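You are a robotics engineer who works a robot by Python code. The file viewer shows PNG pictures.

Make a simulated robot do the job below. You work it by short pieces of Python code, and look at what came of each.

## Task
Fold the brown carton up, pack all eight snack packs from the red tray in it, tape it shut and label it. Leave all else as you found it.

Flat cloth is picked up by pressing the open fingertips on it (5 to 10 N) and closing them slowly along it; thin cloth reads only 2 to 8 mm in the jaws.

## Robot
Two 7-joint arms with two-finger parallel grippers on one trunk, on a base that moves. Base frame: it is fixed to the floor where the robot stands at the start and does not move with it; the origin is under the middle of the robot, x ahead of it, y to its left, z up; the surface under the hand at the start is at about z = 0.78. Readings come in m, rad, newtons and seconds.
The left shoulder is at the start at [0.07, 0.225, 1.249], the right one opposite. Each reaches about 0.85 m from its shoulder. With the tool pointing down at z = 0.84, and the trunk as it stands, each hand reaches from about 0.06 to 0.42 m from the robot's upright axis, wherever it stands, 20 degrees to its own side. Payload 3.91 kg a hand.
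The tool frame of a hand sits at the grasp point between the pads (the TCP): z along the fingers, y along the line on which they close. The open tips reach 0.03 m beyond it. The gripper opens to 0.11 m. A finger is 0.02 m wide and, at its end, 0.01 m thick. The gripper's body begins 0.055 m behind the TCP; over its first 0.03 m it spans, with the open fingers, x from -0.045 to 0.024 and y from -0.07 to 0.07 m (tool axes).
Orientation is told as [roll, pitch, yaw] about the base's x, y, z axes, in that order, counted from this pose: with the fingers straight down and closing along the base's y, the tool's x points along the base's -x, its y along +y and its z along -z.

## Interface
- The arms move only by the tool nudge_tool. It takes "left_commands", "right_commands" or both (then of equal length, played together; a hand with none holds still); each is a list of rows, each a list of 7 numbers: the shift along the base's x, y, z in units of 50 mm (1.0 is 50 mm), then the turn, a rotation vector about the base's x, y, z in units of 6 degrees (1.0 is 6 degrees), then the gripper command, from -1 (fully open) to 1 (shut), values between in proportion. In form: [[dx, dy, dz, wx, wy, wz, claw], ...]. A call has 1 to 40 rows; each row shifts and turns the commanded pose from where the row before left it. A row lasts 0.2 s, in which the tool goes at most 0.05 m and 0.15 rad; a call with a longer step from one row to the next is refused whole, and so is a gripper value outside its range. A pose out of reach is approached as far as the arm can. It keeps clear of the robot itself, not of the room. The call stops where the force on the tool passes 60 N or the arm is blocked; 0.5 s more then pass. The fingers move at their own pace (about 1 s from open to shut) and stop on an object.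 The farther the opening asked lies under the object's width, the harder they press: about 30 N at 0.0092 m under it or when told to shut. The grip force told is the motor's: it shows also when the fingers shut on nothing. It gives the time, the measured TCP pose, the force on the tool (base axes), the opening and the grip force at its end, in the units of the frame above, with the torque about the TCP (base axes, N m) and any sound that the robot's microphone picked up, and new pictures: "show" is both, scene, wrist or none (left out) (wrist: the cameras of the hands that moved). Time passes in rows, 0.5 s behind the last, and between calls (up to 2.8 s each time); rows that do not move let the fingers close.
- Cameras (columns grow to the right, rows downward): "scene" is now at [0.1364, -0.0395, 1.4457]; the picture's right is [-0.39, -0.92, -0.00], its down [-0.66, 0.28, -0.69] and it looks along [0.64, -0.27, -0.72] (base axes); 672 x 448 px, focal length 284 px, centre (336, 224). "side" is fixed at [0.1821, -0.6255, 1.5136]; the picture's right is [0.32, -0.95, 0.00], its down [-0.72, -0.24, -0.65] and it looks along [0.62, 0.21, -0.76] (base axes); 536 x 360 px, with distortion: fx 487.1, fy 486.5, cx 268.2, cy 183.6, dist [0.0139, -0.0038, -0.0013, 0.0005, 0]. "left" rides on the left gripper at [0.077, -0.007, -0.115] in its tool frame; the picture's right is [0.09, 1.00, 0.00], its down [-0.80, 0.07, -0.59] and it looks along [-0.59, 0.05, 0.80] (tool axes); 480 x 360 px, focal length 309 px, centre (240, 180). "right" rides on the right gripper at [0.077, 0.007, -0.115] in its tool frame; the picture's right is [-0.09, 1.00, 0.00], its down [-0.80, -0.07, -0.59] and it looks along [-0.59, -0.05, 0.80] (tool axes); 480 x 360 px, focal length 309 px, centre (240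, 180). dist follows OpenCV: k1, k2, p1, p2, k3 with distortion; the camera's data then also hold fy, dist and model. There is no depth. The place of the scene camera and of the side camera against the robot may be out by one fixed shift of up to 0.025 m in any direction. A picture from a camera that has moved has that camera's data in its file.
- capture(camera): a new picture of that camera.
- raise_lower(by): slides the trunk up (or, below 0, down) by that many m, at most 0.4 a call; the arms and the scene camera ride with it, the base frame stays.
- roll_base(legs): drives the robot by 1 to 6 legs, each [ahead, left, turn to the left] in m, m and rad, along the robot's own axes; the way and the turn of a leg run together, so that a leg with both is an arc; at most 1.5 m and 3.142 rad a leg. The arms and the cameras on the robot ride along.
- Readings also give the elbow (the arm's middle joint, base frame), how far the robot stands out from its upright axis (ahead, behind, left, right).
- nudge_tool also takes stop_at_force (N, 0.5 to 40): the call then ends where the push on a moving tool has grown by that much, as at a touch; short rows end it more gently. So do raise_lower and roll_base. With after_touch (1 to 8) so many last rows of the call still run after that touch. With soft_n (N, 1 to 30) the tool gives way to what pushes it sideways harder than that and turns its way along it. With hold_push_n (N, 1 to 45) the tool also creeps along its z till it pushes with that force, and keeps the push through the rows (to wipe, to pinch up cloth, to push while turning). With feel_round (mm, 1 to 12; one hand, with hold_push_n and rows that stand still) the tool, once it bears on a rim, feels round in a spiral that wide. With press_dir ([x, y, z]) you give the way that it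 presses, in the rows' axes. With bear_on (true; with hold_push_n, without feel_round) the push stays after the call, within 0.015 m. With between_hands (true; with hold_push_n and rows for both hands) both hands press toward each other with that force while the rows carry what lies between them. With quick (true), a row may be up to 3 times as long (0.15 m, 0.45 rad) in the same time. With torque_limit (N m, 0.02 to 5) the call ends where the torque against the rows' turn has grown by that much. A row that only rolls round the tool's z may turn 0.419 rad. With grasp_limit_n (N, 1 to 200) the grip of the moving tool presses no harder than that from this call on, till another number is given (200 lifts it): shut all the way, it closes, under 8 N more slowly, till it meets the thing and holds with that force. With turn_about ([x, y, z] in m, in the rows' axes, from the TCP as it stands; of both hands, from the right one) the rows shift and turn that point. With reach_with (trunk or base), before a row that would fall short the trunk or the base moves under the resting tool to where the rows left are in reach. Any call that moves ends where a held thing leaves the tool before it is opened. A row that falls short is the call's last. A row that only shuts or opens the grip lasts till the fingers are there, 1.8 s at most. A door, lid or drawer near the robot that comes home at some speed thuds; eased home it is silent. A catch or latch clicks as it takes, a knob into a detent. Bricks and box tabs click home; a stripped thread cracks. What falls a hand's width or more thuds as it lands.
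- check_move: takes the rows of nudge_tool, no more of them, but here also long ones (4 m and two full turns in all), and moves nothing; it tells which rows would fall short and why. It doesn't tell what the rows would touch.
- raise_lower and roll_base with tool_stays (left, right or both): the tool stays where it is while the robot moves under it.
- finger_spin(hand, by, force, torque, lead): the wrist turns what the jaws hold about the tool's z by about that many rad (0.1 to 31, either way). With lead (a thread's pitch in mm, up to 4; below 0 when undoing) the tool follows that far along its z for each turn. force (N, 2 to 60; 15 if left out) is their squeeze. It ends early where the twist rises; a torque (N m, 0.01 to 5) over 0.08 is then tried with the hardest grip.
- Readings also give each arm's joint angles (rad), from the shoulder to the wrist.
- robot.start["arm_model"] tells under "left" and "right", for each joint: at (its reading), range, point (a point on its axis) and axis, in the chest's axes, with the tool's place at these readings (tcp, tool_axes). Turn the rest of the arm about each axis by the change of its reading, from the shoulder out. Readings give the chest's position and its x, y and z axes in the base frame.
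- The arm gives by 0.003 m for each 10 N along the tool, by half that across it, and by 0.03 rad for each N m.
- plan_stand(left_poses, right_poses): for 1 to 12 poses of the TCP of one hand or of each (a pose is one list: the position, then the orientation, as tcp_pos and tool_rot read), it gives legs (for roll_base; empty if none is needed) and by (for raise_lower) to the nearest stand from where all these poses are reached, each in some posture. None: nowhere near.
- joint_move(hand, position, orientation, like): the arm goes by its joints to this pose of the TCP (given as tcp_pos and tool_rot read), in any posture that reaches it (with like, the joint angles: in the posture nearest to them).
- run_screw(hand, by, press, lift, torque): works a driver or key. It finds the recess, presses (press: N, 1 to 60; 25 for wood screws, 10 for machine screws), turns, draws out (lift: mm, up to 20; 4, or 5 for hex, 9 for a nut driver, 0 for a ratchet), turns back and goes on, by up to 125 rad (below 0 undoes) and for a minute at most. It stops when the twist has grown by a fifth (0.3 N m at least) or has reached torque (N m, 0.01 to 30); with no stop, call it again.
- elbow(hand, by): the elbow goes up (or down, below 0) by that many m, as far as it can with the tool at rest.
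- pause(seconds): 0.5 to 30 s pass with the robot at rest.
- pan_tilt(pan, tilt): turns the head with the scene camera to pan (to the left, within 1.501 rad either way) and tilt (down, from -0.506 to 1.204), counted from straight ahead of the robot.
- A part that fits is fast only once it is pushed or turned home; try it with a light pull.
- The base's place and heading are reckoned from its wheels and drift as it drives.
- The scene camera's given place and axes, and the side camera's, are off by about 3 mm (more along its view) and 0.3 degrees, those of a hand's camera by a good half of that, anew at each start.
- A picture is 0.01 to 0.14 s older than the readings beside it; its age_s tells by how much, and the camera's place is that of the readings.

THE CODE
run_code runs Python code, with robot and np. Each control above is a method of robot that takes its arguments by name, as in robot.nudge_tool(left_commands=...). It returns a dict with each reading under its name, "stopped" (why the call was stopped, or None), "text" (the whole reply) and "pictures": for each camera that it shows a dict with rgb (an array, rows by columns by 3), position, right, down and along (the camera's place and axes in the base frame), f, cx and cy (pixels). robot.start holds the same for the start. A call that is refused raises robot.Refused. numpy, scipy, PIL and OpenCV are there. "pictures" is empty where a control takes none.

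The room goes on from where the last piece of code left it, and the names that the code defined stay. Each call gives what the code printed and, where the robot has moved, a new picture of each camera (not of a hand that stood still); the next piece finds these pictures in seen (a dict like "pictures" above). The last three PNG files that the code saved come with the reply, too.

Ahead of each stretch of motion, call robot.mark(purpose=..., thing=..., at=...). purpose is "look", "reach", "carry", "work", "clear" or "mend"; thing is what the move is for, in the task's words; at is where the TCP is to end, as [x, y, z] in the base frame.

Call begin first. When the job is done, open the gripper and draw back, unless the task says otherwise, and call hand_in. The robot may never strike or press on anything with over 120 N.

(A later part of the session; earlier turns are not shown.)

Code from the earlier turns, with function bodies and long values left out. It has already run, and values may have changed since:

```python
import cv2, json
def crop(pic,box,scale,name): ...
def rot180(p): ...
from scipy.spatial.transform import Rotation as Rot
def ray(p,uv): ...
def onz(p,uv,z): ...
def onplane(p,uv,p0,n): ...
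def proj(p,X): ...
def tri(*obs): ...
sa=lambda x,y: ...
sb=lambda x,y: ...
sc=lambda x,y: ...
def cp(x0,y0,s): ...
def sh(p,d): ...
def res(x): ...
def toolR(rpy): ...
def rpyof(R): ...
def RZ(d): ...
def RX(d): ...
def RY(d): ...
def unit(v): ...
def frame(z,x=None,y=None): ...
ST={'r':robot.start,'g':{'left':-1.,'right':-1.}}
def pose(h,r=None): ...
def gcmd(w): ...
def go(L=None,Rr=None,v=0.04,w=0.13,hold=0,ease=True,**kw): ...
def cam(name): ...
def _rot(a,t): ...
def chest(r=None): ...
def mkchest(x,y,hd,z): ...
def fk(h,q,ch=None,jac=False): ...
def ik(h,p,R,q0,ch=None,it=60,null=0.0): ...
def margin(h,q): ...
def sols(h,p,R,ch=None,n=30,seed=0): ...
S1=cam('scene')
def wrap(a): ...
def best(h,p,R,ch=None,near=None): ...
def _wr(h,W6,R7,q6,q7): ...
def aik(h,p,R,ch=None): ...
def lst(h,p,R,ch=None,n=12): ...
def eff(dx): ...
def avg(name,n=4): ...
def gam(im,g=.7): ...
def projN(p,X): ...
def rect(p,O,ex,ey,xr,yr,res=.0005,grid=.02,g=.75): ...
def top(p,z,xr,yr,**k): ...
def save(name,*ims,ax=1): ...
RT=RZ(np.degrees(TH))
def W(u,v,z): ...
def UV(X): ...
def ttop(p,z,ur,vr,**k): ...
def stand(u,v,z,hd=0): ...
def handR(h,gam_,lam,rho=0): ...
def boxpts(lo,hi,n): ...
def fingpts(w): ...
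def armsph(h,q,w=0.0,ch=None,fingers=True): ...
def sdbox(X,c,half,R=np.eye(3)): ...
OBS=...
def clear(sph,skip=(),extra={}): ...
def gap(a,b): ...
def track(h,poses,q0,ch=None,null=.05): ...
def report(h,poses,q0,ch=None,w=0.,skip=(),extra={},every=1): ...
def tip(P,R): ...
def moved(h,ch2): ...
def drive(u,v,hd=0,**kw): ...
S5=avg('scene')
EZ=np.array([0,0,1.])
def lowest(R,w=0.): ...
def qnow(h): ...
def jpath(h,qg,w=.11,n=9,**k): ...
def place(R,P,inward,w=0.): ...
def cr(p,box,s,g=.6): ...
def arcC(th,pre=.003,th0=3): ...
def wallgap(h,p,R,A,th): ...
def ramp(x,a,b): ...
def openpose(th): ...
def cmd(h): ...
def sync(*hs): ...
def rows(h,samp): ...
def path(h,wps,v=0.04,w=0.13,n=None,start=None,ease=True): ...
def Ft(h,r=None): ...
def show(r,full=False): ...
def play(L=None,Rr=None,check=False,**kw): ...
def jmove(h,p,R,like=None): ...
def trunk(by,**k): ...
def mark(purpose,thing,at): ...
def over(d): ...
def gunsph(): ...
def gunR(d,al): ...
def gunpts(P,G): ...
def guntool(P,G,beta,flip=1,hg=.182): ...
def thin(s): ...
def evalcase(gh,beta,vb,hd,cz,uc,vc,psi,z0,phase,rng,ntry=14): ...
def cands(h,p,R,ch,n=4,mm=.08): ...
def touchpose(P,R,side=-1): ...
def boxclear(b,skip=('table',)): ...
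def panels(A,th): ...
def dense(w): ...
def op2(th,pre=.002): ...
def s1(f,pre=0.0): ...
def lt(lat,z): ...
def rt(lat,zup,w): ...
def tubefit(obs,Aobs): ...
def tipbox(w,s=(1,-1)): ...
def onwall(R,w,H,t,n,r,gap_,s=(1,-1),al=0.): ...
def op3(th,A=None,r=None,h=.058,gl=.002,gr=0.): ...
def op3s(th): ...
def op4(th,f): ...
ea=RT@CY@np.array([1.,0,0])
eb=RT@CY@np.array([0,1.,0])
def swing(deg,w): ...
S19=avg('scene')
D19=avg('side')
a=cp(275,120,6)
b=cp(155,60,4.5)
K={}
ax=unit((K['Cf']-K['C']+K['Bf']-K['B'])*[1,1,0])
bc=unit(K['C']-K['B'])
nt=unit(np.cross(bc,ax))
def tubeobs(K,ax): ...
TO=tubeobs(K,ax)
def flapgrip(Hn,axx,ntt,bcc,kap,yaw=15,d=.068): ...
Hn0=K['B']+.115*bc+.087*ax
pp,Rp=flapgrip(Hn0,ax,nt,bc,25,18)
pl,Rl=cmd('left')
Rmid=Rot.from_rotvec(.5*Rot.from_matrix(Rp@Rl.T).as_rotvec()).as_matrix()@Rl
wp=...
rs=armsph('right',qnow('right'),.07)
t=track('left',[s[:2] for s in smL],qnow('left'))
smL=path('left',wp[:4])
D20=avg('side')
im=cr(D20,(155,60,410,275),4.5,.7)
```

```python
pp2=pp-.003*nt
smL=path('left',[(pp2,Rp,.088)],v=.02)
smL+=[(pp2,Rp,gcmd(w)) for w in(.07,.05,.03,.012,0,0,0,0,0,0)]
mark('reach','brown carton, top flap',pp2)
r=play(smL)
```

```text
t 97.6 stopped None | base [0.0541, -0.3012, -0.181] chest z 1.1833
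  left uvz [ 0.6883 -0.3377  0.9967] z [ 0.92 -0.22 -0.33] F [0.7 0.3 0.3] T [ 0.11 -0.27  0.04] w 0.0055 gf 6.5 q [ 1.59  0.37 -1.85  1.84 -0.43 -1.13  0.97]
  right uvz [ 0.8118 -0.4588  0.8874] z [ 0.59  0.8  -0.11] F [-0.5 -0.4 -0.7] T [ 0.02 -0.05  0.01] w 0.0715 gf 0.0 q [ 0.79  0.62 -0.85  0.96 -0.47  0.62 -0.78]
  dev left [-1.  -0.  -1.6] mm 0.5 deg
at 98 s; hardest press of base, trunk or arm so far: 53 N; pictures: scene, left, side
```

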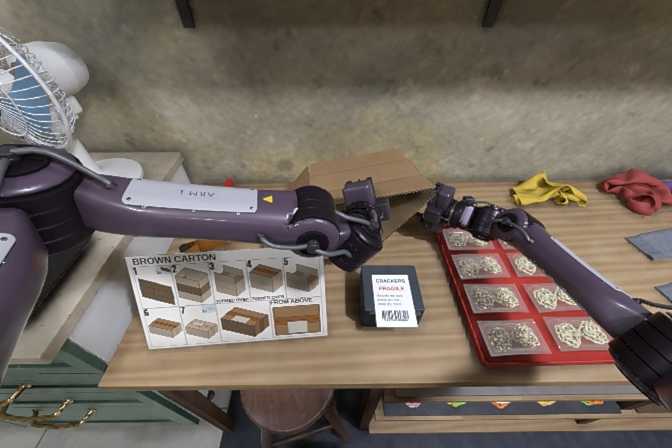

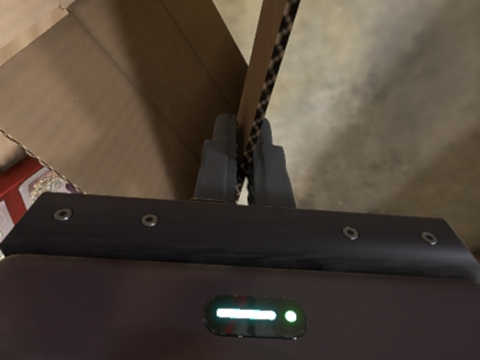

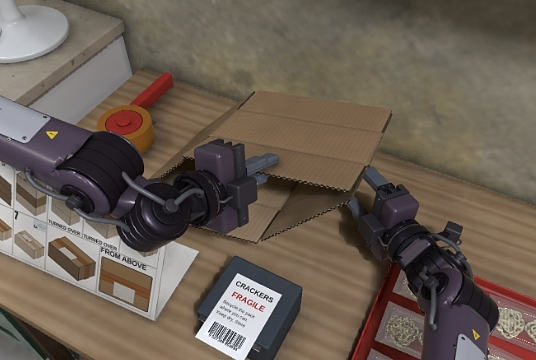

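```python
r=show(robot.pause(seconds=0.6))
S21=avg('scene');D21=avg('side');L21=avg('left');R21=avg('right')
save('a.png',cr(D21,(155,70,420,275),4.5,.7));save('b.png',cr(S21,(275,130,455,285),6,.7),cr(R21,(0,0,480,220),1.5,.6))
```

```text
t 98.2 stopped None | base [0.0541, -0.3012, -0.181] chest z 1.1833
  left uvz [ 0.6883 -0.3377  0.9967] z [ 0.92 -0.22 -0.33] F [0.7 0.2 0.2] T [ 0.08 -0.26  0.01] w 0.0055 gf 6.7 q [ 1.59  0.37 -1.85  1.84 -0.43 -1.13  0.97]
  right uvz [ 0.8118 -0.4588  0.8874] z [ 0.59  0.8  -0.11] F [-0.6 -0.4 -0.6] T [ 0.03 -0.03  0.01] w 0.0715 gf 0.0 q [ 0.79  0.62 -0.85  0.96 -0.47  0.62 -0.78]
at 98 s; hardest press of base, trunk or arm so far: 53 N; pictures: scene, side, a.png, b.png
```

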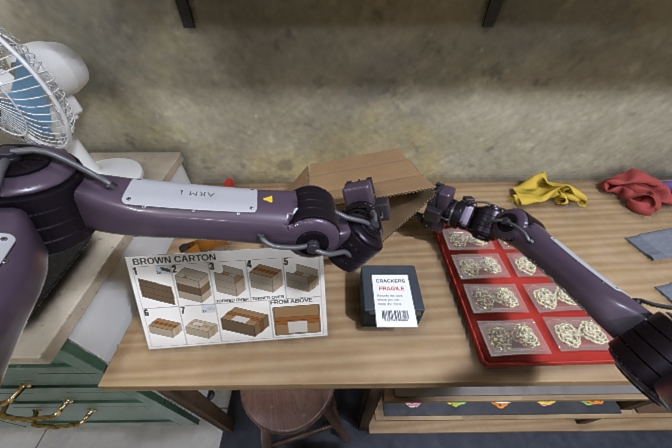

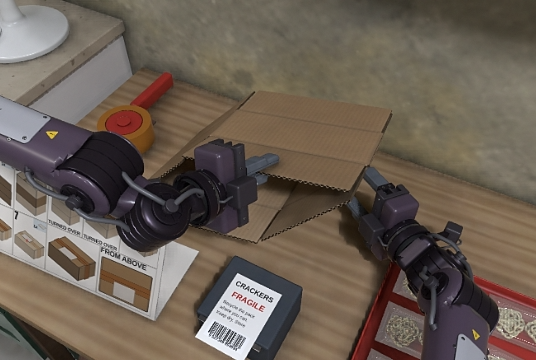

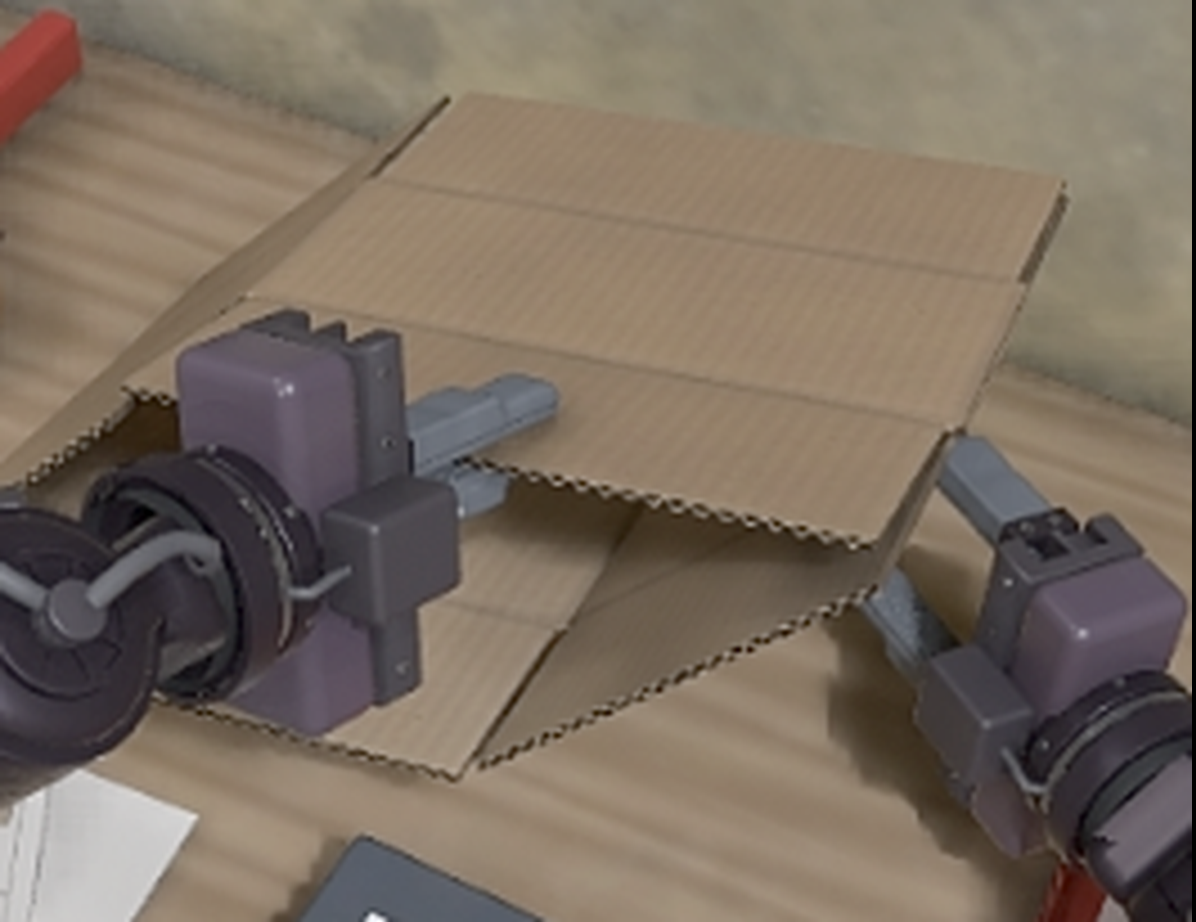

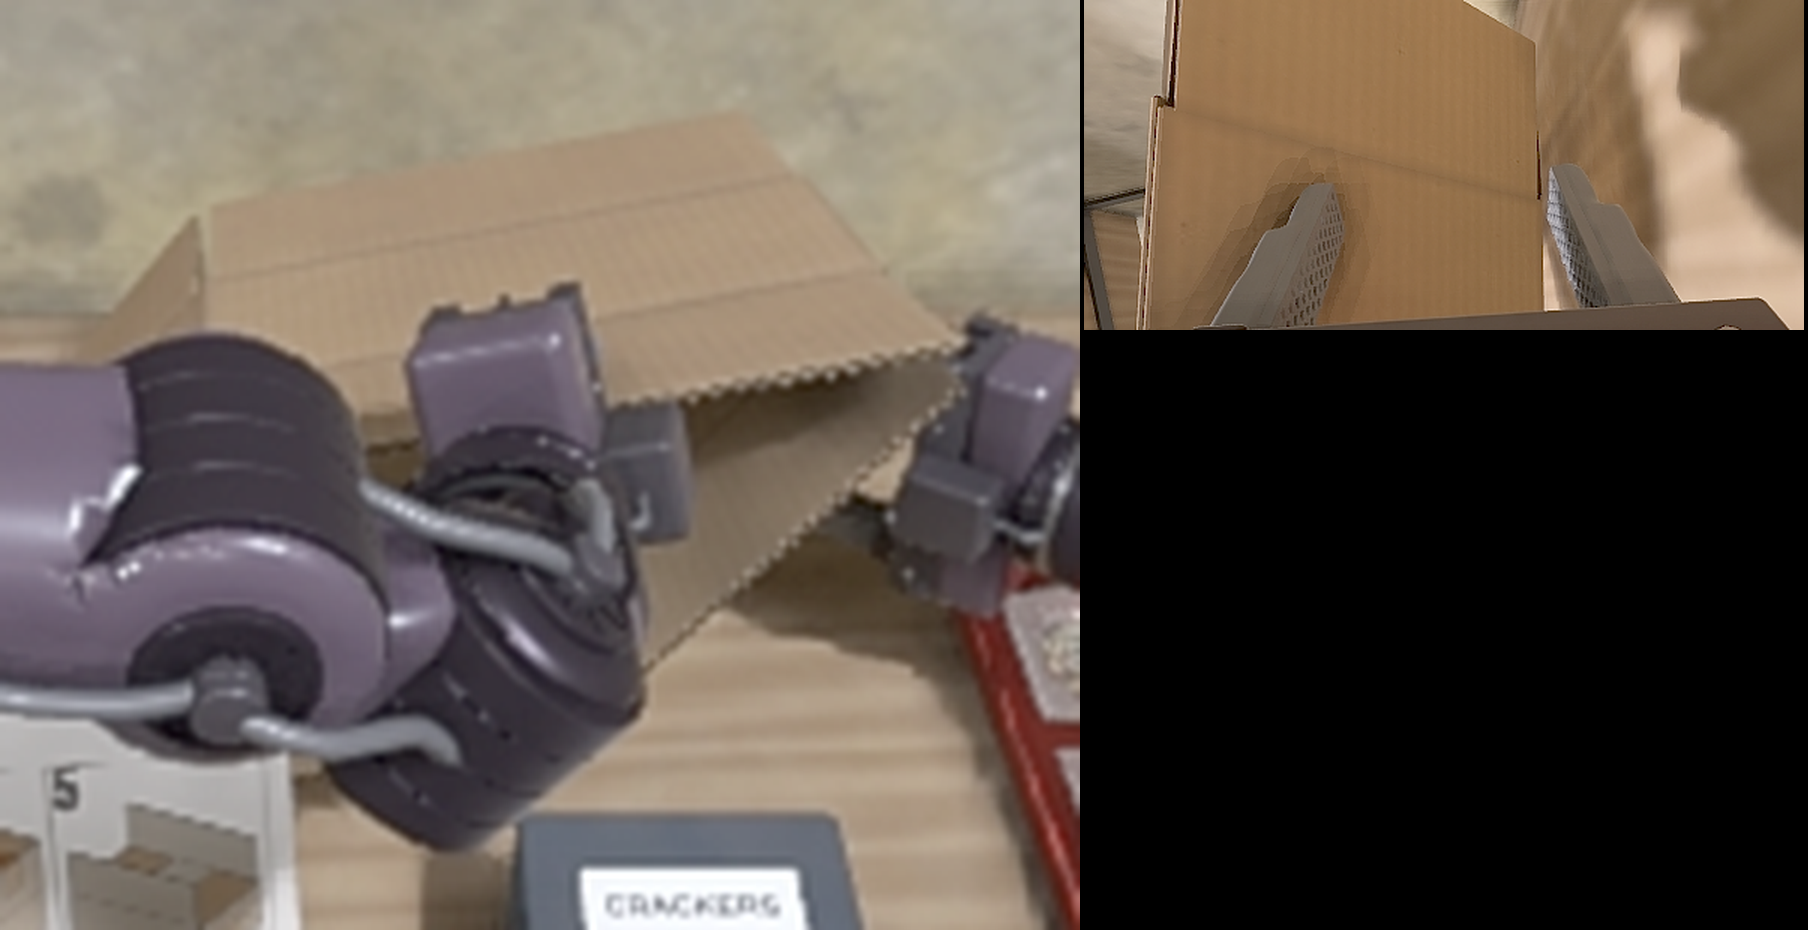

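```python
print(rows('left',[(*cmd('left'),1.)]))
mark('work','brown carton, top flap: pinch',pose('left')[0])
r=show(robot.nudge_tool(left_commands=[[0,0,0,0,0,0,1]]*2,grasp_limit_n=200))
a=cp(275,130,6);b=cp(155,70,4.5);K={}
for k,o in{'C':[(S21,a(958,347)),(D21,b(870,548))],'Bf':[(S21,a(211,206)),(D21,b(460,93))],'Cf':[(S21,a(736,108)),(D21,b(1063,177))],'Ch':[(S21,a(884,269)),(D21,b(958,432))]}.items():
    X,e=tri(*o);K[k]=X;print(k,UV(X),e)
```

```text
[[0.0, 0.0, 0.0, 0.0, 0.0, 0.0, 1.0]]
t 98.7 stopped None | base [0.0541, -0.3012, -0.181] chest z 1.1833
  left uvz [ 0.6883 -0.3377  0.9967] z [ 0.92 -0.22 -0.33] F [0.3 0.1 0.4] T [ 0.07 -0.21  0.03] w 0.0055 gf 6.1 q [ 1.59  0.37 -1.85  1.84 -0.43 -1.13  0.97]
  right uvz [ 0.8118 -0.4588  0.8874] z [ 0.59  0.8  -0.11] F [-0.6 -0.5 -0.5] T [-0.01 -0.02  0.01] w 0.0715 gf 0.1 q [ 0.79  0.62 -0.85  0.96 -0.47  0.62 -0.78]
C [ 0.6966 -0.4696  1.0121] [0.0003, 0.0003]
Bf [ 0.9255 -0.2006  0.913 ] [0.0005, 0.0005]
Cf [ 0.9652 -0.4461  0.9403] [0.0008, 0.0008]
Ch [ 0.78   -0.4688  0.9825] [0.0007, 0.0007]
at 99 s; hardest press of base, trunk or arm so far: 53 N; pictures: scene, side
```

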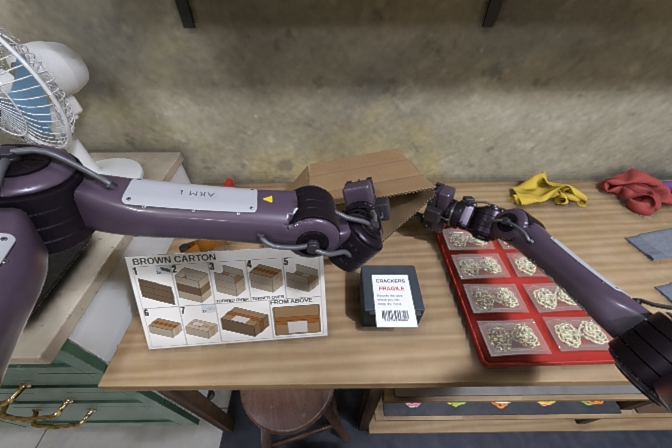

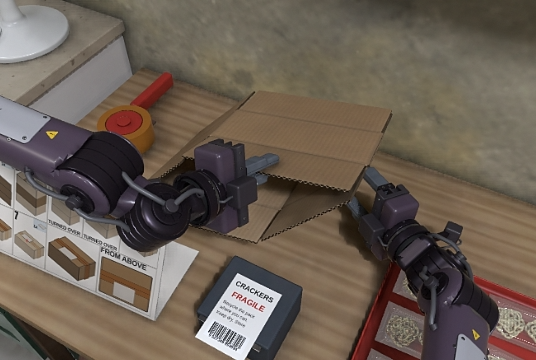

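```python
r=robot.nudge_tool(left_commands=[[0,0,0,0,0,0,gcmd(.010)],[0,0,0,0,0,0,1],[0,0,0,0,0,0,1]]);show(r);print(r['text'][-600:])
```

```text
t 101.0 stopped None | base [0.0541, -0.3012, -0.181] chest z 1.1833
  left uvz [ 0.6871 -0.338   0.9973] z [ 0.92 -0.22 -0.33] F [ 0.1 -0.  -0. ] T [ 0.3  -0.25 -0.15] w 0.0028 gf 29.5 q [ 1.59  0.37 -1.86  1.84 -0.44 -1.13  0.97]
  right uvz [ 0.8119 -0.4586  0.8876] z [ 0.59  0.8  -0.11] F [ 0.1 -0.2 -0.2] T [-0.01  0.01  0.01] w 0.0719 gf 0.1 q [ 0.79  0.62 -0.85  0.96 -0.47  0.62 -0.78]
0.01, 0.01, 0.01]
right_grip_width: 0.0719
right_grip_force: 0.1
right_joint angles: [0.792, 0.623, -0.848, 0.96, -0.471, 0.616, -0.775]
right_elbow: [0.2382, -0.7283, 1.0146]
left joints allow a turn about the tool's z of: [2.443, -4.363]
trunk travel left (down, up): [-0.676, 0.264]
robot x, y, heading: [0.0541, -0.3012, -0.181]
stands out: [0.735, 0.265, 0.382, 0.466]
chest position: [0.0522, -0.3026, 1.1833]
chest axes: [[0.9846, -0.1747, 0.0013], [0.1747, 0.9846, 0.0006], [-0.0014, -0.0003, 1.0]]
head pan, tilt: [0.0, 0.799]
hardest press of base, trunk or arm so far: 53 N
stops so far: 2
at 101 s; hardest press of base, trunk or arm so far: 53 N; pictures: scene, side
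```

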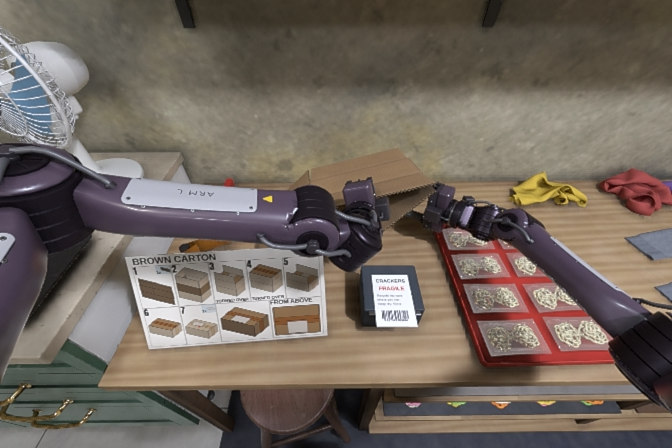

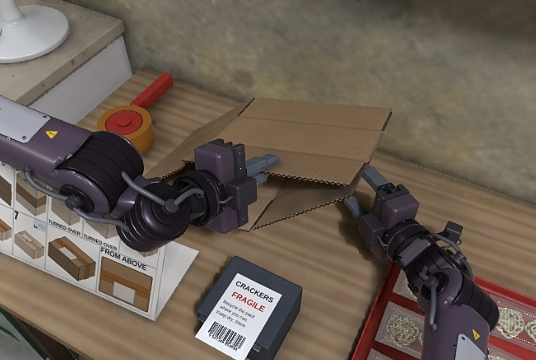

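```python
pl,Rl=pose('left');ST['g']['left']=1.
# flap frame in the tool: f along the flap toward the hinge, e along the hinge to the right, y out of the top face
yaw0=np.radians(18);f_t=np.array([0,0,1.])*np.cos(yaw0)+np.array([1.,0,0])*np.sin(yaw0);
if abs((Rl@f_t)@bc)>.1: f_t=np.array([-np.sin(yaw0),0,np.cos(yaw0)])
y_t=np.array([0,np.sign(Rl[2,1]),0]);e_t=np.cross(f_t,y_t);print(UV(Rl@f_t),UV(Rl@e_t),UV(Rl@y_t))
eo=unit(K['Cf']-K['Bf']);print('hinge dir seen',UV(eo))
def holdR(phi,yaw=0):
    Y=RT@RZ(yaw)@RY(phi);f,y=Y[:,0],Y[:,2];return np.c_[f,y,np.cross(f,y)]@np.c_[f_t,y_t,e_t].T
def tubepts(p,R,th):
    f,y,e=R@f_t,R@y_t,R@e_t;t=-np.cos(np.radians(th))*e-np.sin(np.radians(th))*y
    X=[p+a_*f+b_*e+c_*t for a_ in np.linspace(-.02,.26,5) for b_,c_ in[(b_,c_) for b_ in np.linspace(-.12,.145,6) for c_ in(0,.18)]]
    return np.c_[np.array(X),np.zeros(len(X))]
TP=[(25,.715,-.345,1.125,8),(35,.735,-.345,1.125,6),(45,.755,-.345,1.12,4),(58,.775,-.345,1.115,2),(70,.785,-.345,1.10,0),(80,.785,-.345,1.085,0),(85,.785,-.345,1.06,0)]
for dz in(.10,.14,.2):
    ch=(chest()[0]+[0,0,dz],chest()[1]);wp=[(W(u,v,z),holdR(ph,yw)) for ph,u,v,z,yw in TP]
    sm=path('left',wp,start=(pl+[0,0,dz],Rl,1.));print('dz',dz);t=report('left',[s[:2] for s in sm],qnow('left'),ch,every=2)
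print([(clear(tubepts(p,R,45)),clear(tubepts(p,R,75))) for p,R in wp])
lst('left',*wp[-1],(chest()[0]+[0,0,.14],chest()[1]),8)
```

```text
[ 0.9109  0.0854 -0.4036] [ 0.1741 -0.9665  0.1886] [0.374  0.2421 0.8953]
hinge dir seen [ 0.159  -0.9812  0.1091]
dz 0.1
   left 0 [ 1.56  0.37 -1.75  1.82 -0.57 -1.11  0.94] e0.000 m0.70 (0.122, 'card')
   left 2 [ 1.52  0.32 -1.53  1.64 -0.88 -0.9   0.88] e0.000 m0.59 (0.154, 'card')
   left 4 [ 1.52  0.25 -1.41  1.4  -1.03 -0.59  0.84] e0.000 m0.44 (0.14, 'shelf')
   left 6 [ 1.56  0.12 -1.35  1.05 -1.17 -0.32  0.75] e0.000 m0.30 (0.083, 'shelf')
   left 8 [ 1.63 -0.14 -1.38  0.47 -1.3  -0.02  0.54] e0.000 m0.16 (0.033, 'shelf')
   left 10 [ 1.68 -0.36 -2.42  0.26 -0.9   1.03  1.04] e0.000 m0.05 (0.072, 'shelf')
dz 0.14
   left 0 [ 1.57  0.35 -1.81  1.81 -0.52 -1.11  0.94] e0.000 m0.71 (0.144, 'card')
   left 2 [ 1.53  0.31 -1.67  1.63 -0.73 -0.89  0.88] e0.000 m0.71 (0.154, 'card')
   left 4 [ 1.52  0.26 -1.54  1.41 -0.9  -0.58  0.85] e0.000 m0.56 (0.14, 'shelf')
   left 6 [ 1.54  0.14 -1.47  1.08 -1.06 -0.28  0.77] e0.000 m0.40 (0.085, 'shelf')
   left 8 [ 1.58 -0.11 -1.5   0.54 -1.21  0.04  0.59] e0.000 m0.25 (0.036, 'shelf')
   left 10 [ 1.6  -0.36 -2.43  0.24 -0.84  0.99  1.07] e0.000 m0.04 (0.071, 'shelf')
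dz 0.2
   left 0 [ 1.59  0.35 -1.87  1.81 -0.44 -1.12  0.95] e0.000 m0.69 (0.158, 'shelf')
   left 2 [ 1.56  0.25 -1.94  1.62 -0.45 -0.98  0.88] e0.000 m0.62 (0.148, 'card')
   left 4 [ 1.52  0.26 -1.77  1.46 -0.66 -0.67  0.88] e0.000 m0.66 (0.149, 'shelf')
   left 6 [ 1.51  0.18 -1.68  1.21 -0.83 -0.35  0.85] e0.000 m0.59 (0.11, 'shelf')
   left 8 [ 1.52  0.02 -1.65  0.83 -0.99 -0.03  0.74] e0.000 m0.42 (0.059, 'shelf')
   left 10 [ 1.51 -0.35 -2.28  0.22 -0.9   0.77  0.92] e0.000 m0.05 (0.055, 'shelf')
   left 11 [ 1.5  -0.34 -2.54  0.27 -0.61  0.95  1.24] e0.001 m0.03 (0.074, 'shelf')
[((0.051, 'wall'), (0.02, 'card')), ((0.058, 'wall'), (0.038, 'card')), ((0.066, 'table'), (0.033, 'table')), ((0.047, 'table'), (0.022, 'table')), ((0.032, 'table'), (0.016, 'table')), ((0.027, 'table'), (0.019, 'table')), ((0.01, 'table'), (0.001, 'disp'))]
none
at 101 s; hardest press of base, trunk or arm so far: 53 N; pictures: none, as the robot has not moved
```

```python
TP=[(25,.715,-.335,1.13,8),(35,.735,-.33,1.128,6),(45,.755,-.325,1.122,4),(58,.775,-.32,1.118,2),(70,.79,-.315,1.105,0),(80,.797,-.31,1.087,0),(85,.80,-.31,1.06,0)]
wp=[(W(u,v,z),holdR(ph,yw)) for ph,u,v,z,yw in TP]
for hd,dz in((-15,.14),(-20,.14),(-20,.18)):
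    ch=stand(.108,-.286,chest()[0][2]+dz,hd)
    q=qnow('left')
    for f in np.linspace(0,1,6): q=ik('left',pl+[0,0,dz],Rl,q,stand(.108,-.286,chest()[0][2]+dz,hd*f))[0]
    sm=path('left',wp,start=(pl+[0,0,dz],Rl,1.));print('hd,dz',hd,dz);t=report('left',[s[:2] for s in sm],q,ch,every=3)
print([(clear(tubepts(p,R,45)),clear(tubepts(p,R,75))) for p,R in wp])
```

```text
hd,dz -15 0.14
   left 0 [ 1.54  0.75 -1.76  2.04 -0.62 -1.23  1.01] e0.000 m0.47 (0.144, 'card')
   left 3 [ 1.47  0.75 -1.51  1.83 -0.93 -0.83  0.97] e0.000 m0.53 (0.151, 'shelf')
   left 6 [ 1.51  0.67 -1.42  1.48 -1.13 -0.34  0.9 ] e0.000 m0.33 (0.077, 'shelf')
   left 9 [ 1.53  0.44 -1.44  0.91 -1.32  0.04  0.7 ] e0.000 m0.15 (0.005, 'shelf')
   left 10 [ 1.52  0.36 -1.47  0.75 -1.33  0.11  0.64] e0.000 m0.13 (0.013, 'shelf')
hd,dz -20 0.14
   left 0 [ 1.52  0.88 -1.75  2.11 -0.64 -1.27  1.03] e0.000 m0.40 (0.144, 'card')
   left 3 [ 1.44  0.89 -1.47  1.91 -0.97 -0.85  1.  ] e0.000 m0.50 (0.151, 'shelf')
   left 6 [ 1.48  0.81 -1.38  1.58 -1.15 -0.36  0.94] e0.000 m0.31 (0.075, 'shelf')
   left 9 [ 1.51  0.61 -1.4   1.06 -1.33  0.01  0.75] e0.000 m0.13 (0.004, 'shelf')
   left 10 [ 1.49  0.55 -1.42  0.93 -1.34  0.06  0.7 ] e0.000 m0.12 (0.013, 'shelf')
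hd,dz -20 0.18
   left 0 [ 1.59  0.86 -1.87  2.1  -0.56 -1.26  1.03] e0.000 m0.41 (0.167, 'shelf')
   left 3 [ 1.56  0.87 -1.76  1.89 -0.76 -0.84  1.01] e0.000 m0.62 (0.151, 'shelf')
   left 6 [ 1.59  0.82 -1.66  1.59 -0.96 -0.31  0.98] e0.000 m0.50 (0.078, 'shelf')
   left 9 [ 1.56  0.61 -1.67  1.09 -1.14  0.14  0.84] e0.000 m0.33 (0.009, 'shelf')
   left 10 [ 1.54  0.55 -1.69  0.97 -1.15  0.22  0.79] e0.000 m0.31 (0.016, 'shelf')
[((0.051, 'wall'), (0.025, 'card')), ((0.058, 'wall'), (0.041, 'card')), ((0.06, 'gun'), (0.035, 'table')), ((0.05, 'table'), (0.025, 'table')), ((0.037, 'table'), (0.021, 'table')), ((0.029, 'table'), (0.021, 'table')), ((0.01, 'table'), (0.006, 'table'))]
at 101 s; hardest press of base, trunk or arm so far: 53 N; pictures: none, as the robot has not moved
```

```python
save('a.png',cr(S1,(155,35,285,110),5),cr(S5,(50,50,240,125),5),ax=0)
save('b.png',cr(S1,(440,25,500,90),6),cr(S5,(435,55,495,120),6))
```

```text
at 101 s; hardest press of base, trunk or arm so far: 53 N; pictures: a.png, b.png
```

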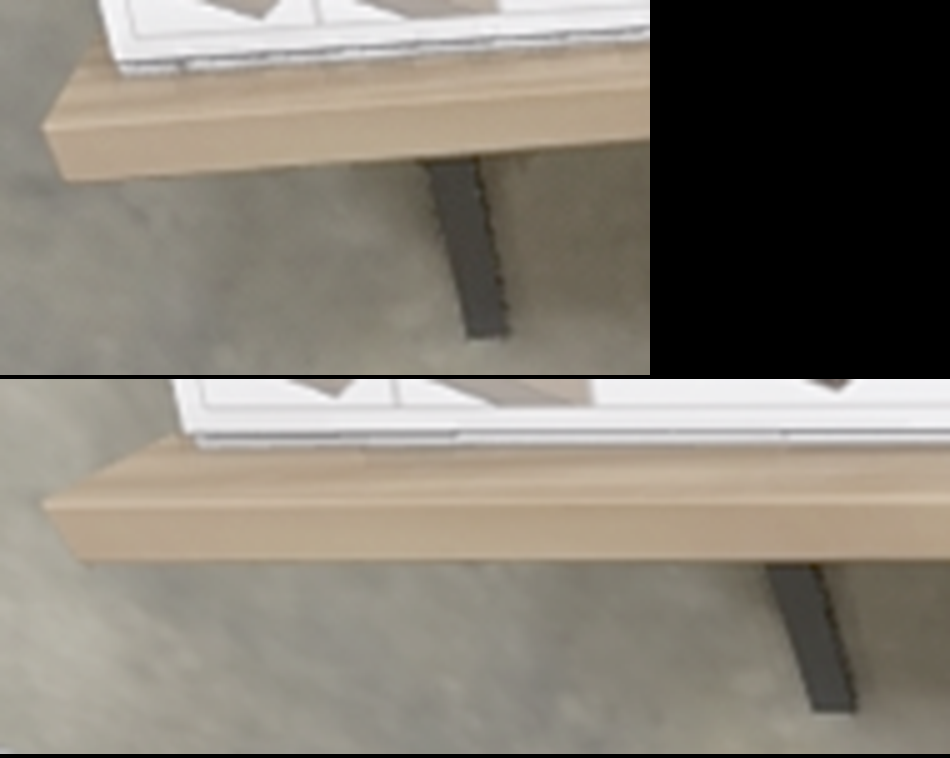

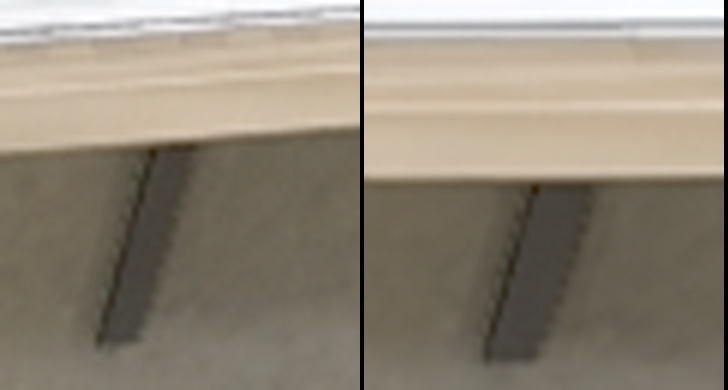

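```python
a=cp(155,35,5);b=lambda x,y:cp(50,50,5)(x,y-379)
for k,o in{'low corner':[(S1,a(66,181)),(S5,b(80,563))],'top corner':[(S1,a(42,128)),(S5,b(42,504))],'br1':[(S1,a(488,338)),(S5,b(834,712))],'br2':[(S1,cp(440,25,6)(118,345)),(S5,cp(435,55,6)(511-364,360))]}.items():
    X,e=tri(*o);print(k,UV(X),e)
```

```text
low corner [0.7367 0.1686 1.3955] [0.0002, 0.0002]
top corner [0.7384 0.1701 1.4126] [0.0003, 0.0003]
br1 [1.0096 0.0562 1.2178] [0.0007, 0.0007]
br2 [ 1.0232 -0.6162  1.2173] [0.0013, 0.0013]
at 101 s; hardest press of base, trunk or arm so far: 53 N; pictures: none, as the robot has not moved
```

```python
OBS['shelf']=([.88,-.6,1.405],[.143,.77,.011],np.eye(3))
OBS['br1']=([1.01,.056,1.305],[.012,.015,.09],np.eye(3));OBS['br2']=([1.01,-.616,1.305],[.012,.015,.09],np.eye(3))
OBS['br3']=([.89,.056,1.383],[.13,.015,.012],np.eye(3));OBS['br4']=([.89,-.616,1.383],[.13,.015,.012],np.eye(3))
mark('carry','brown carton: lift it by the flap',pl+[0,0,.14])
r=trunk(.14)
pr,Rr=pose('right');Rw=handR('right',45,25,0)
wpR=[(pr-.05*eb-.02*ea,Rr),(W(.66,-.62,1.09),Rw,.05)]
report('right',[s[:2] for s in path('right',wpR)],qnow('right'),every=3)
mark('clear','brown carton: right hand aside',wpR[-1][0])
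r=go(L=[wp[0]],Rr=wpR)
```

```text
t 103.2 stopped None | base [0.0541, -0.3012, -0.181] chest z 1.3234
  left uvz [ 0.6893 -0.3371  1.1362] z [ 0.92 -0.21 -0.33] F [-1.2  2.6  0.1] T [-0.08 -0.06  0.24] w 0.0028 gf 30.0 q [ 1.58  0.37 -1.84  1.84 -0.45 -1.13  0.98]
  right uvz [ 0.8113 -0.46    1.0258] z [ 0.59  0.8  -0.12] F [ 0.4 -1.5 -1. ] T [ 0.08  0.02 -0.05] w 0.0714 gf 0.1 q [ 0.79  0.62 -0.83  0.96 -0.49  0.61 -0.78]
   right 0 [ 0.77  0.66 -0.82  0.97 -0.5   0.64 -0.78] e0.000 m0.94 (0.158, 'disp')
   right 3 [ 0.54  0.93 -0.61  1.37 -0.54  0.38 -0.53] e0.000 m0.92 (0.188, 'disp')
   right 6 [ 0.33  1.25 -0.43  1.75 -0.62  0.12 -0.11] e0.000 m0.77 (0.209, 'br4')
   right 8 [ 0.27  1.42 -0.36  1.87 -0.68  0.07  0.12] e0.000 m0.65 (0.202, 'br4')
t 106.1 stopped None | base [0.0541, -0.3012, -0.181] chest z 1.3236
  left uvz [ 0.7139 -0.3368  1.1304] z [ 0.9  -0.19 -0.4 ] F [-0.6  0.2 -1.7] T [-0.1   0.13  0.  ] w 0.0027 gf 30.5 q [ 1.58  0.34 -1.79  1.72 -0.61 -1.02  0.88]
  right uvz [ 0.6604 -0.6202  1.0917] z [ 0.64  0.43 -0.64] F [-0.2  0.6 -0.4] T [ 0.02 -0.03 -0.02] w 0.0498 gf 0.0 q [ 0.32  1.4  -0.4   1.85 -0.7   0.07  0.11]
  dev left [-1.1 -1.8  0.4] mm 0.1 deg
  dev right [ 0.4 -0.2  1.7] mm 0.4 deg
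at 106 s; hardest press of base, trunk or arm so far: 53 N; pictures: scene, right, left, side
```

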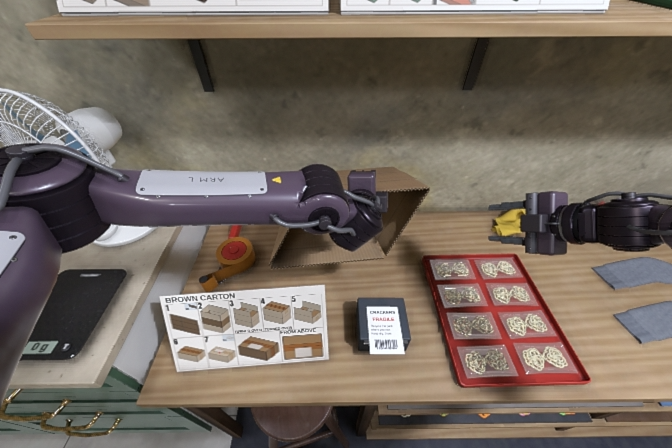

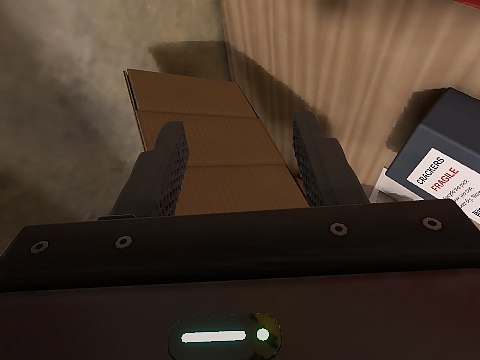

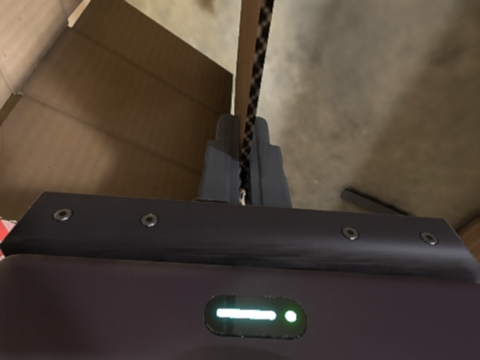

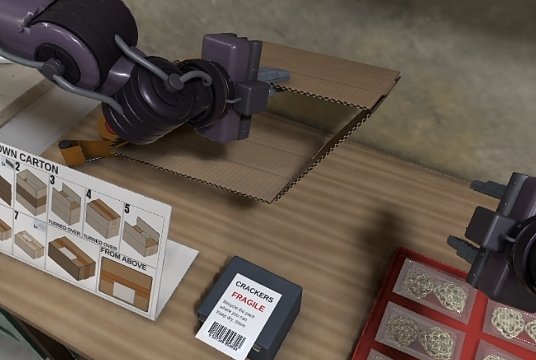

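```python
S22=avg('scene');D22=avg('side')
save('a.png',cr(D22,(100,25,420,215),4,.7));save('b.png',cr(S22,(255,150,445,280),6,.7))
```

```text
at 106 s; hardest press of base, trunk or arm so far: 53 N; pictures: a.png, b.png
```

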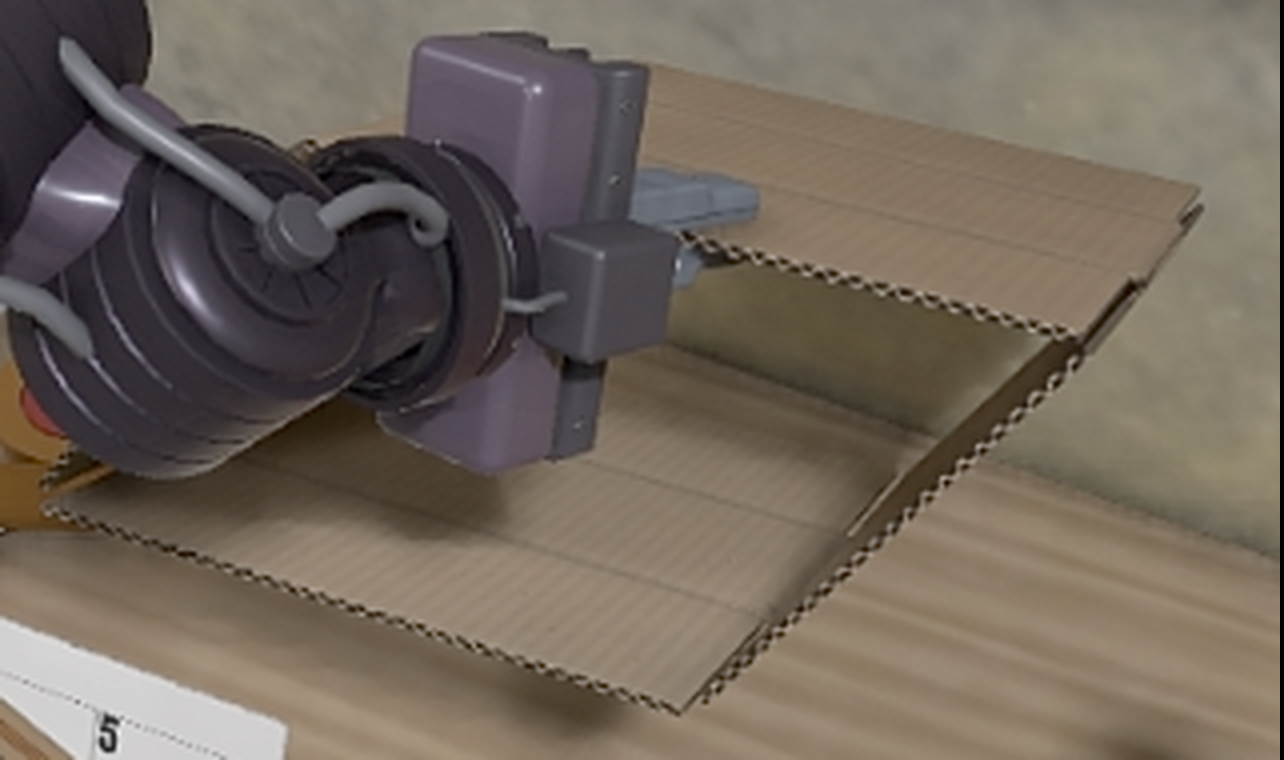

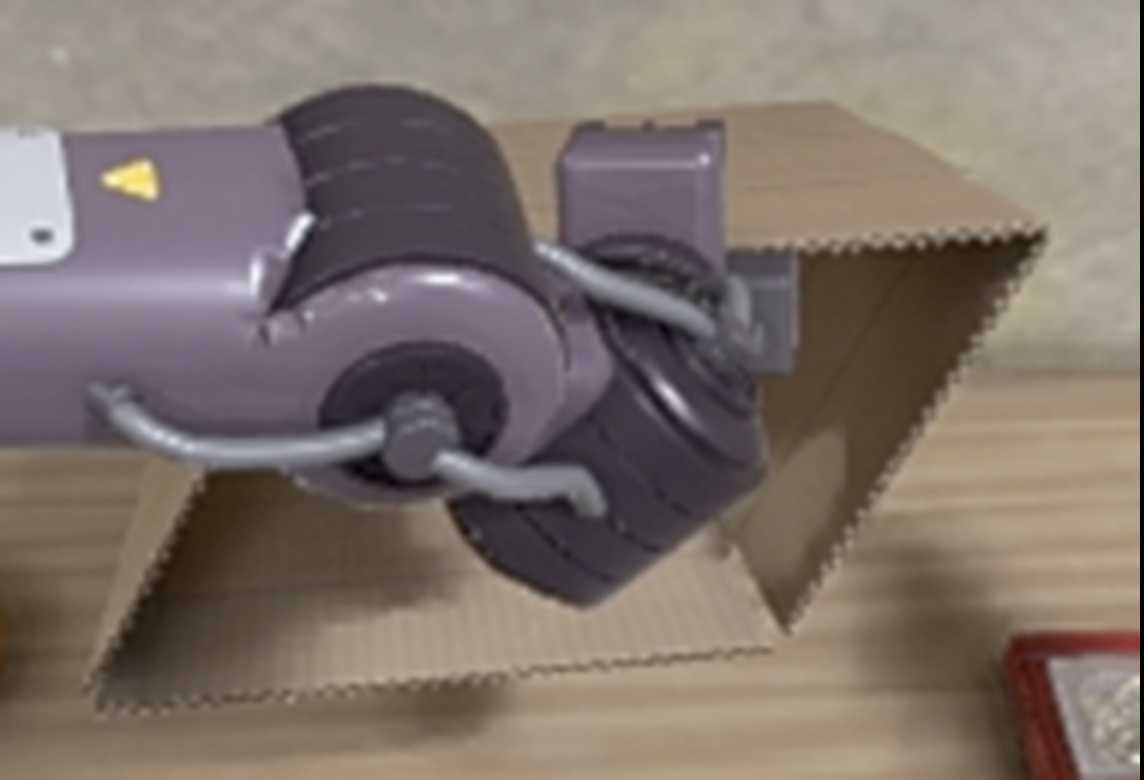

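```python
a=cp(255,150,6);b=cp(100,25,4);K={};pl,Rl=pose('left')
for k,o in{'C':[(S22,a(1044,227)),(D22,b(1078,337))],'Cf':[(S22,a(828,101)),(D22,b(1199,187))],'D':[(S22,a(775,649)),(D22,b(682,713))],'A':[(S22,a(96,711)),(D22,b(42,510))]}.items():
    X,e=tri(*o);K[k]=X;d=X-pl;print(k,UV(X),e,'f,e,y',np.round([d@(Rl@f_t),d@(Rl@e_t),d@(Rl@y_t)],3))
```

```text
C [ 0.7214 -0.4691  1.1324] [0.0003, 0.0003] f,e,y [-0.011  0.132 -0.003]
Cf [ 0.9721 -0.4437  1.0134] [0.0004, 0.0004] f,e,y [ 0.268  0.142 -0.004]
D [ 0.6436 -0.3838  0.9942] [0.0003, 0.0003] f,e,y [-0.011  0.037 -0.156]
A [ 0.6163 -0.1338  0.9905] [0.0002, 0.0002] f,e,y [-0.002 -0.215 -0.156]
at 106 s; hardest press of base, trunk or arm so far: 53 N; pictures: none, as the robot has not moved
```

```python
mark('carry','brown carton: turn the base for reach',pl)
r=drive(.108,-.288,-18,tool_stays='both');sync()
def tubepts(p,R,th):
    f,y,e=R@f_t,R@y_t,R@e_t;t=-np.cos(np.radians(th))*e-np.sin(np.radians(th))*y
    X=[p+a_*f+b_*e+c_*t for a_ in np.linspace(-.009,.27,5) for b_,c_ in[(b_,c_) for b_ in np.linspace(-.12,.142,6) for c_ in(0,.18)]]
    return np.c_[np.array(X),np.zeros(len(X))]
TP=[(35,.735,-.33,1.125,6),(45,.755,-.325,1.115,4),(58,.775,-.32,1.11,2),(70,.79,-.315,1.10,0),(80,.80,-.31,1.085,0),(86,.805,-.31,1.068,0)]
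wp=[(W(u,v,z),holdR(ph,yw)) for ph,u,v,z,yw in TP]
sm=path('left',wp,w=.1);t=report('left',[s[:2] for s in sm],qnow('left'),every=2)
print([(clear(tubepts(p,R,35)),clear(tubepts(p,R,60))) for p,R in wp]);play(sm,check=True);
```

```text
leg [ 0.0002 -0.0017] -0.316418836818384
t 109.5 stopped None | base [0.0501, -0.3008, -0.496] chest z 1.3236
  left uvz [ 0.7134 -0.3399  1.1294] z [ 0.89 -0.2  -0.41] F [ 0.  -0.8 -1.6] T [-0.07  0.11  0.  ] w 0.0027 gf 30.3 q [ 1.58  0.79 -1.78  2.01 -0.76 -1.15  1.02]
  right uvz [ 0.6595 -0.6231  1.0907] z [ 0.64  0.42 -0.64] F [0.1 0.5 0. ] T [ 0.03 -0.03 -0.03] w 0.0496 gf 0.0 q [ 0.86  0.76 -0.7   1.53 -1.04 -0.14 -0.15]
stand [ 0.1041 -0.2866  0.    ] -17.91870663848883
   left 0 [ 1.57  0.81 -1.72  2.   -0.82 -1.08  1.05] e0.000 m0.51 (0.148, 'card')
   left 2 [ 1.57  0.84 -1.65  1.9  -0.9  -0.8   1.04] e0.000 m0.57 (0.128, 'shelf')
   left 4 [ 1.58  0.83 -1.6   1.75 -0.97 -0.53  1.02] e0.000 m0.49 (0.086, 'shelf')
   left 6 [ 1.59  0.77 -1.57  1.55 -1.07 -0.27  0.97] e0.000 m0.40 (0.044, 'shelf')
   left 8 [ 1.6   0.68 -1.56  1.31 -1.16 -0.04  0.88] e0.000 m0.30 (0.014, 'shelf')
   left 10 [ 1.6   0.53 -1.6   0.97 -1.26  0.17  0.77] e0.000 m0.20 (0.02, 'shelf')
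   left 11 [ 1.59  0.47 -1.62  0.86 -1.29  0.23  0.72] e0.000 m0.18 (0.026, 'shelf')
[((0.05, 'wall'), (0.05, 'wall')), ((0.04, 'gun'), (0.034, 'table')), ((0.038, 'gun'), (0.018, 'table')), ((0.031, 'table'), (0.013, 'table')), ((0.021, 'table'), (0.012, 'table')), ((0.011, 'table'), (0.008, 'table'))]
every row is in reach
at 110 s; hardest press of base, trunk or arm so far: 53 N; pictures: scene, right, left, side
```

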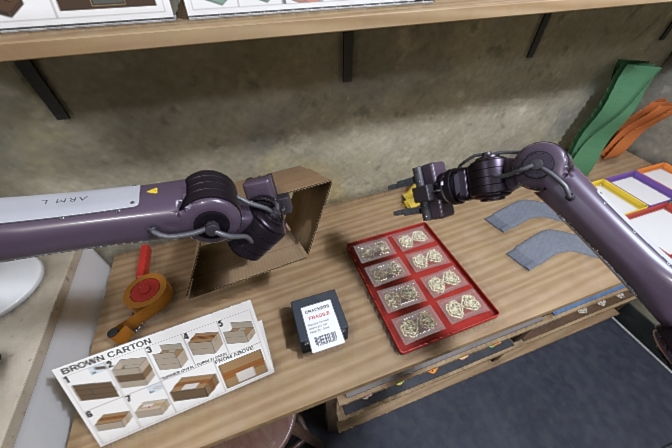

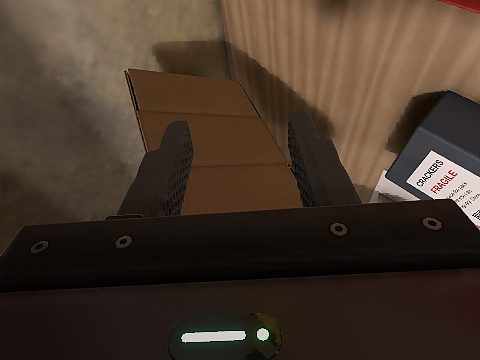

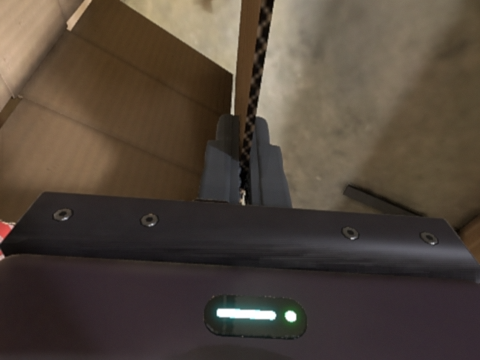

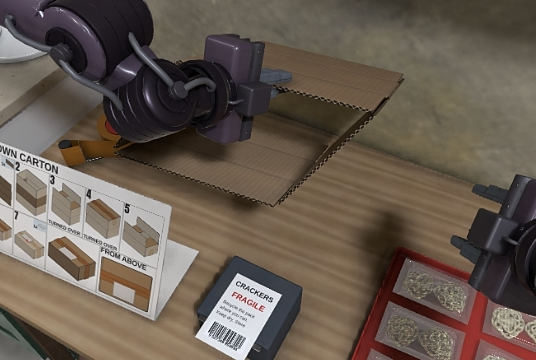

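```python
TP=[(35,.735,-.33,1.12,6),(45,.752,-.325,1.11,4),(58,.77,-.32,1.102,2),(70,.782,-.315,1.091,0),(80,.792,-.31,1.073,0),(86,.798,-.31,1.06,0)]
wp=[(W(u,v,z),holdR(ph,yw)) for ph,u,v,z,yw in TP]
sm=path('left',wp,w=.1)
mark('carry','brown carton: stand it upright',sm[-1][0])
r=play(sm)
print(clear(armsph('left',qnow('left'))))
r=show(robot.pan_tilt(pan=0.3,tilt=0.8))
```

```text
t 112.4 stopped None | base [0.0501, -0.3008, -0.496] chest z 1.3249
  left uvz [ 0.7981 -0.3094  1.062 ] z [ 0.07 -0.29 -0.95] F [ 1.2 -0.3  1.7] T [ 0.53 -0.03 -0.14] w 0.0027 gf 29.9 q [ 1.57  0.49 -1.62  0.89 -1.27  0.21  0.74]
  right uvz [ 0.6596 -0.6233  1.0906] z [ 0.64  0.42 -0.64] F [-0.   0.1  0.5] T [ 0.03 -0.01  0.01] w 0.0496 gf 0.2 q [ 0.86  0.76 -0.7   1.53 -1.04 -0.14 -0.15]
  dev left [0.1 0.6 2. ] mm 0.9 deg
(0.038, 'shelf')
t 113.6 stopped None | base [0.0501, -0.3008, -0.496] chest z 1.3249
  left uvz [ 0.7977 -0.3088  1.0602] z [ 0.06 -0.3  -0.95] F [ 0.4 -0.3  0.9] T [ 0.48  0.08 -0.08] w 0.0027 gf 29.9 q [ 1.57  0.48 -1.62  0.88 -1.28  0.22  0.74]
  right uvz [ 0.6598 -0.6231  1.0907] z [ 0.64  0.42 -0.64] F [-0.1  0.1 -0.5] T [0.01 0.   0.03] w 0.0496 gf 0.1 q [ 0.86  0.76 -0.7   1.53 -1.04 -0.14 -0.15]
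at 114 s; hardest press of base, trunk or arm so far: 53 N; pictures: scene, left, side
```

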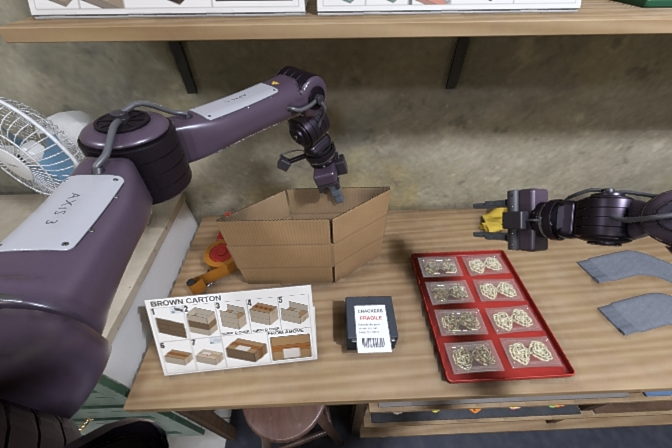

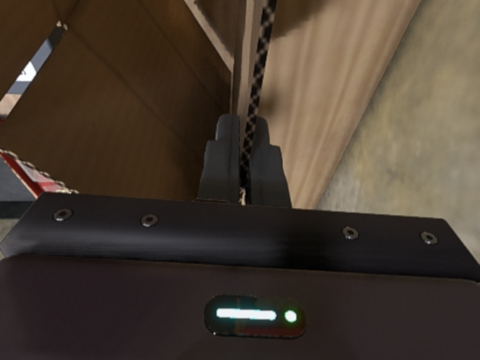

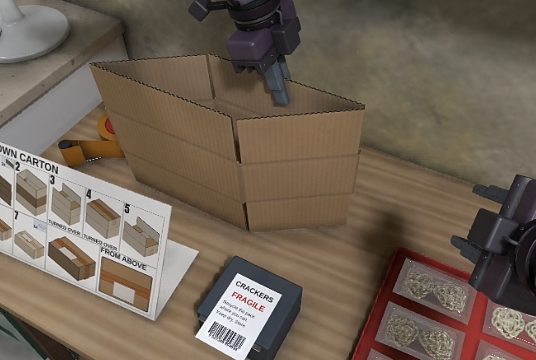

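```python
S23=avg('scene');D23=avg('side')
save('a.png',cr(D23,(75,40,380,245),4,.7));save('b.png',cr(S23,(205,170,405,295),6,.7))
```

```text
at 114 s; hardest press of base, trunk or arm so far: 53 N; pictures: a.png, b.png
```

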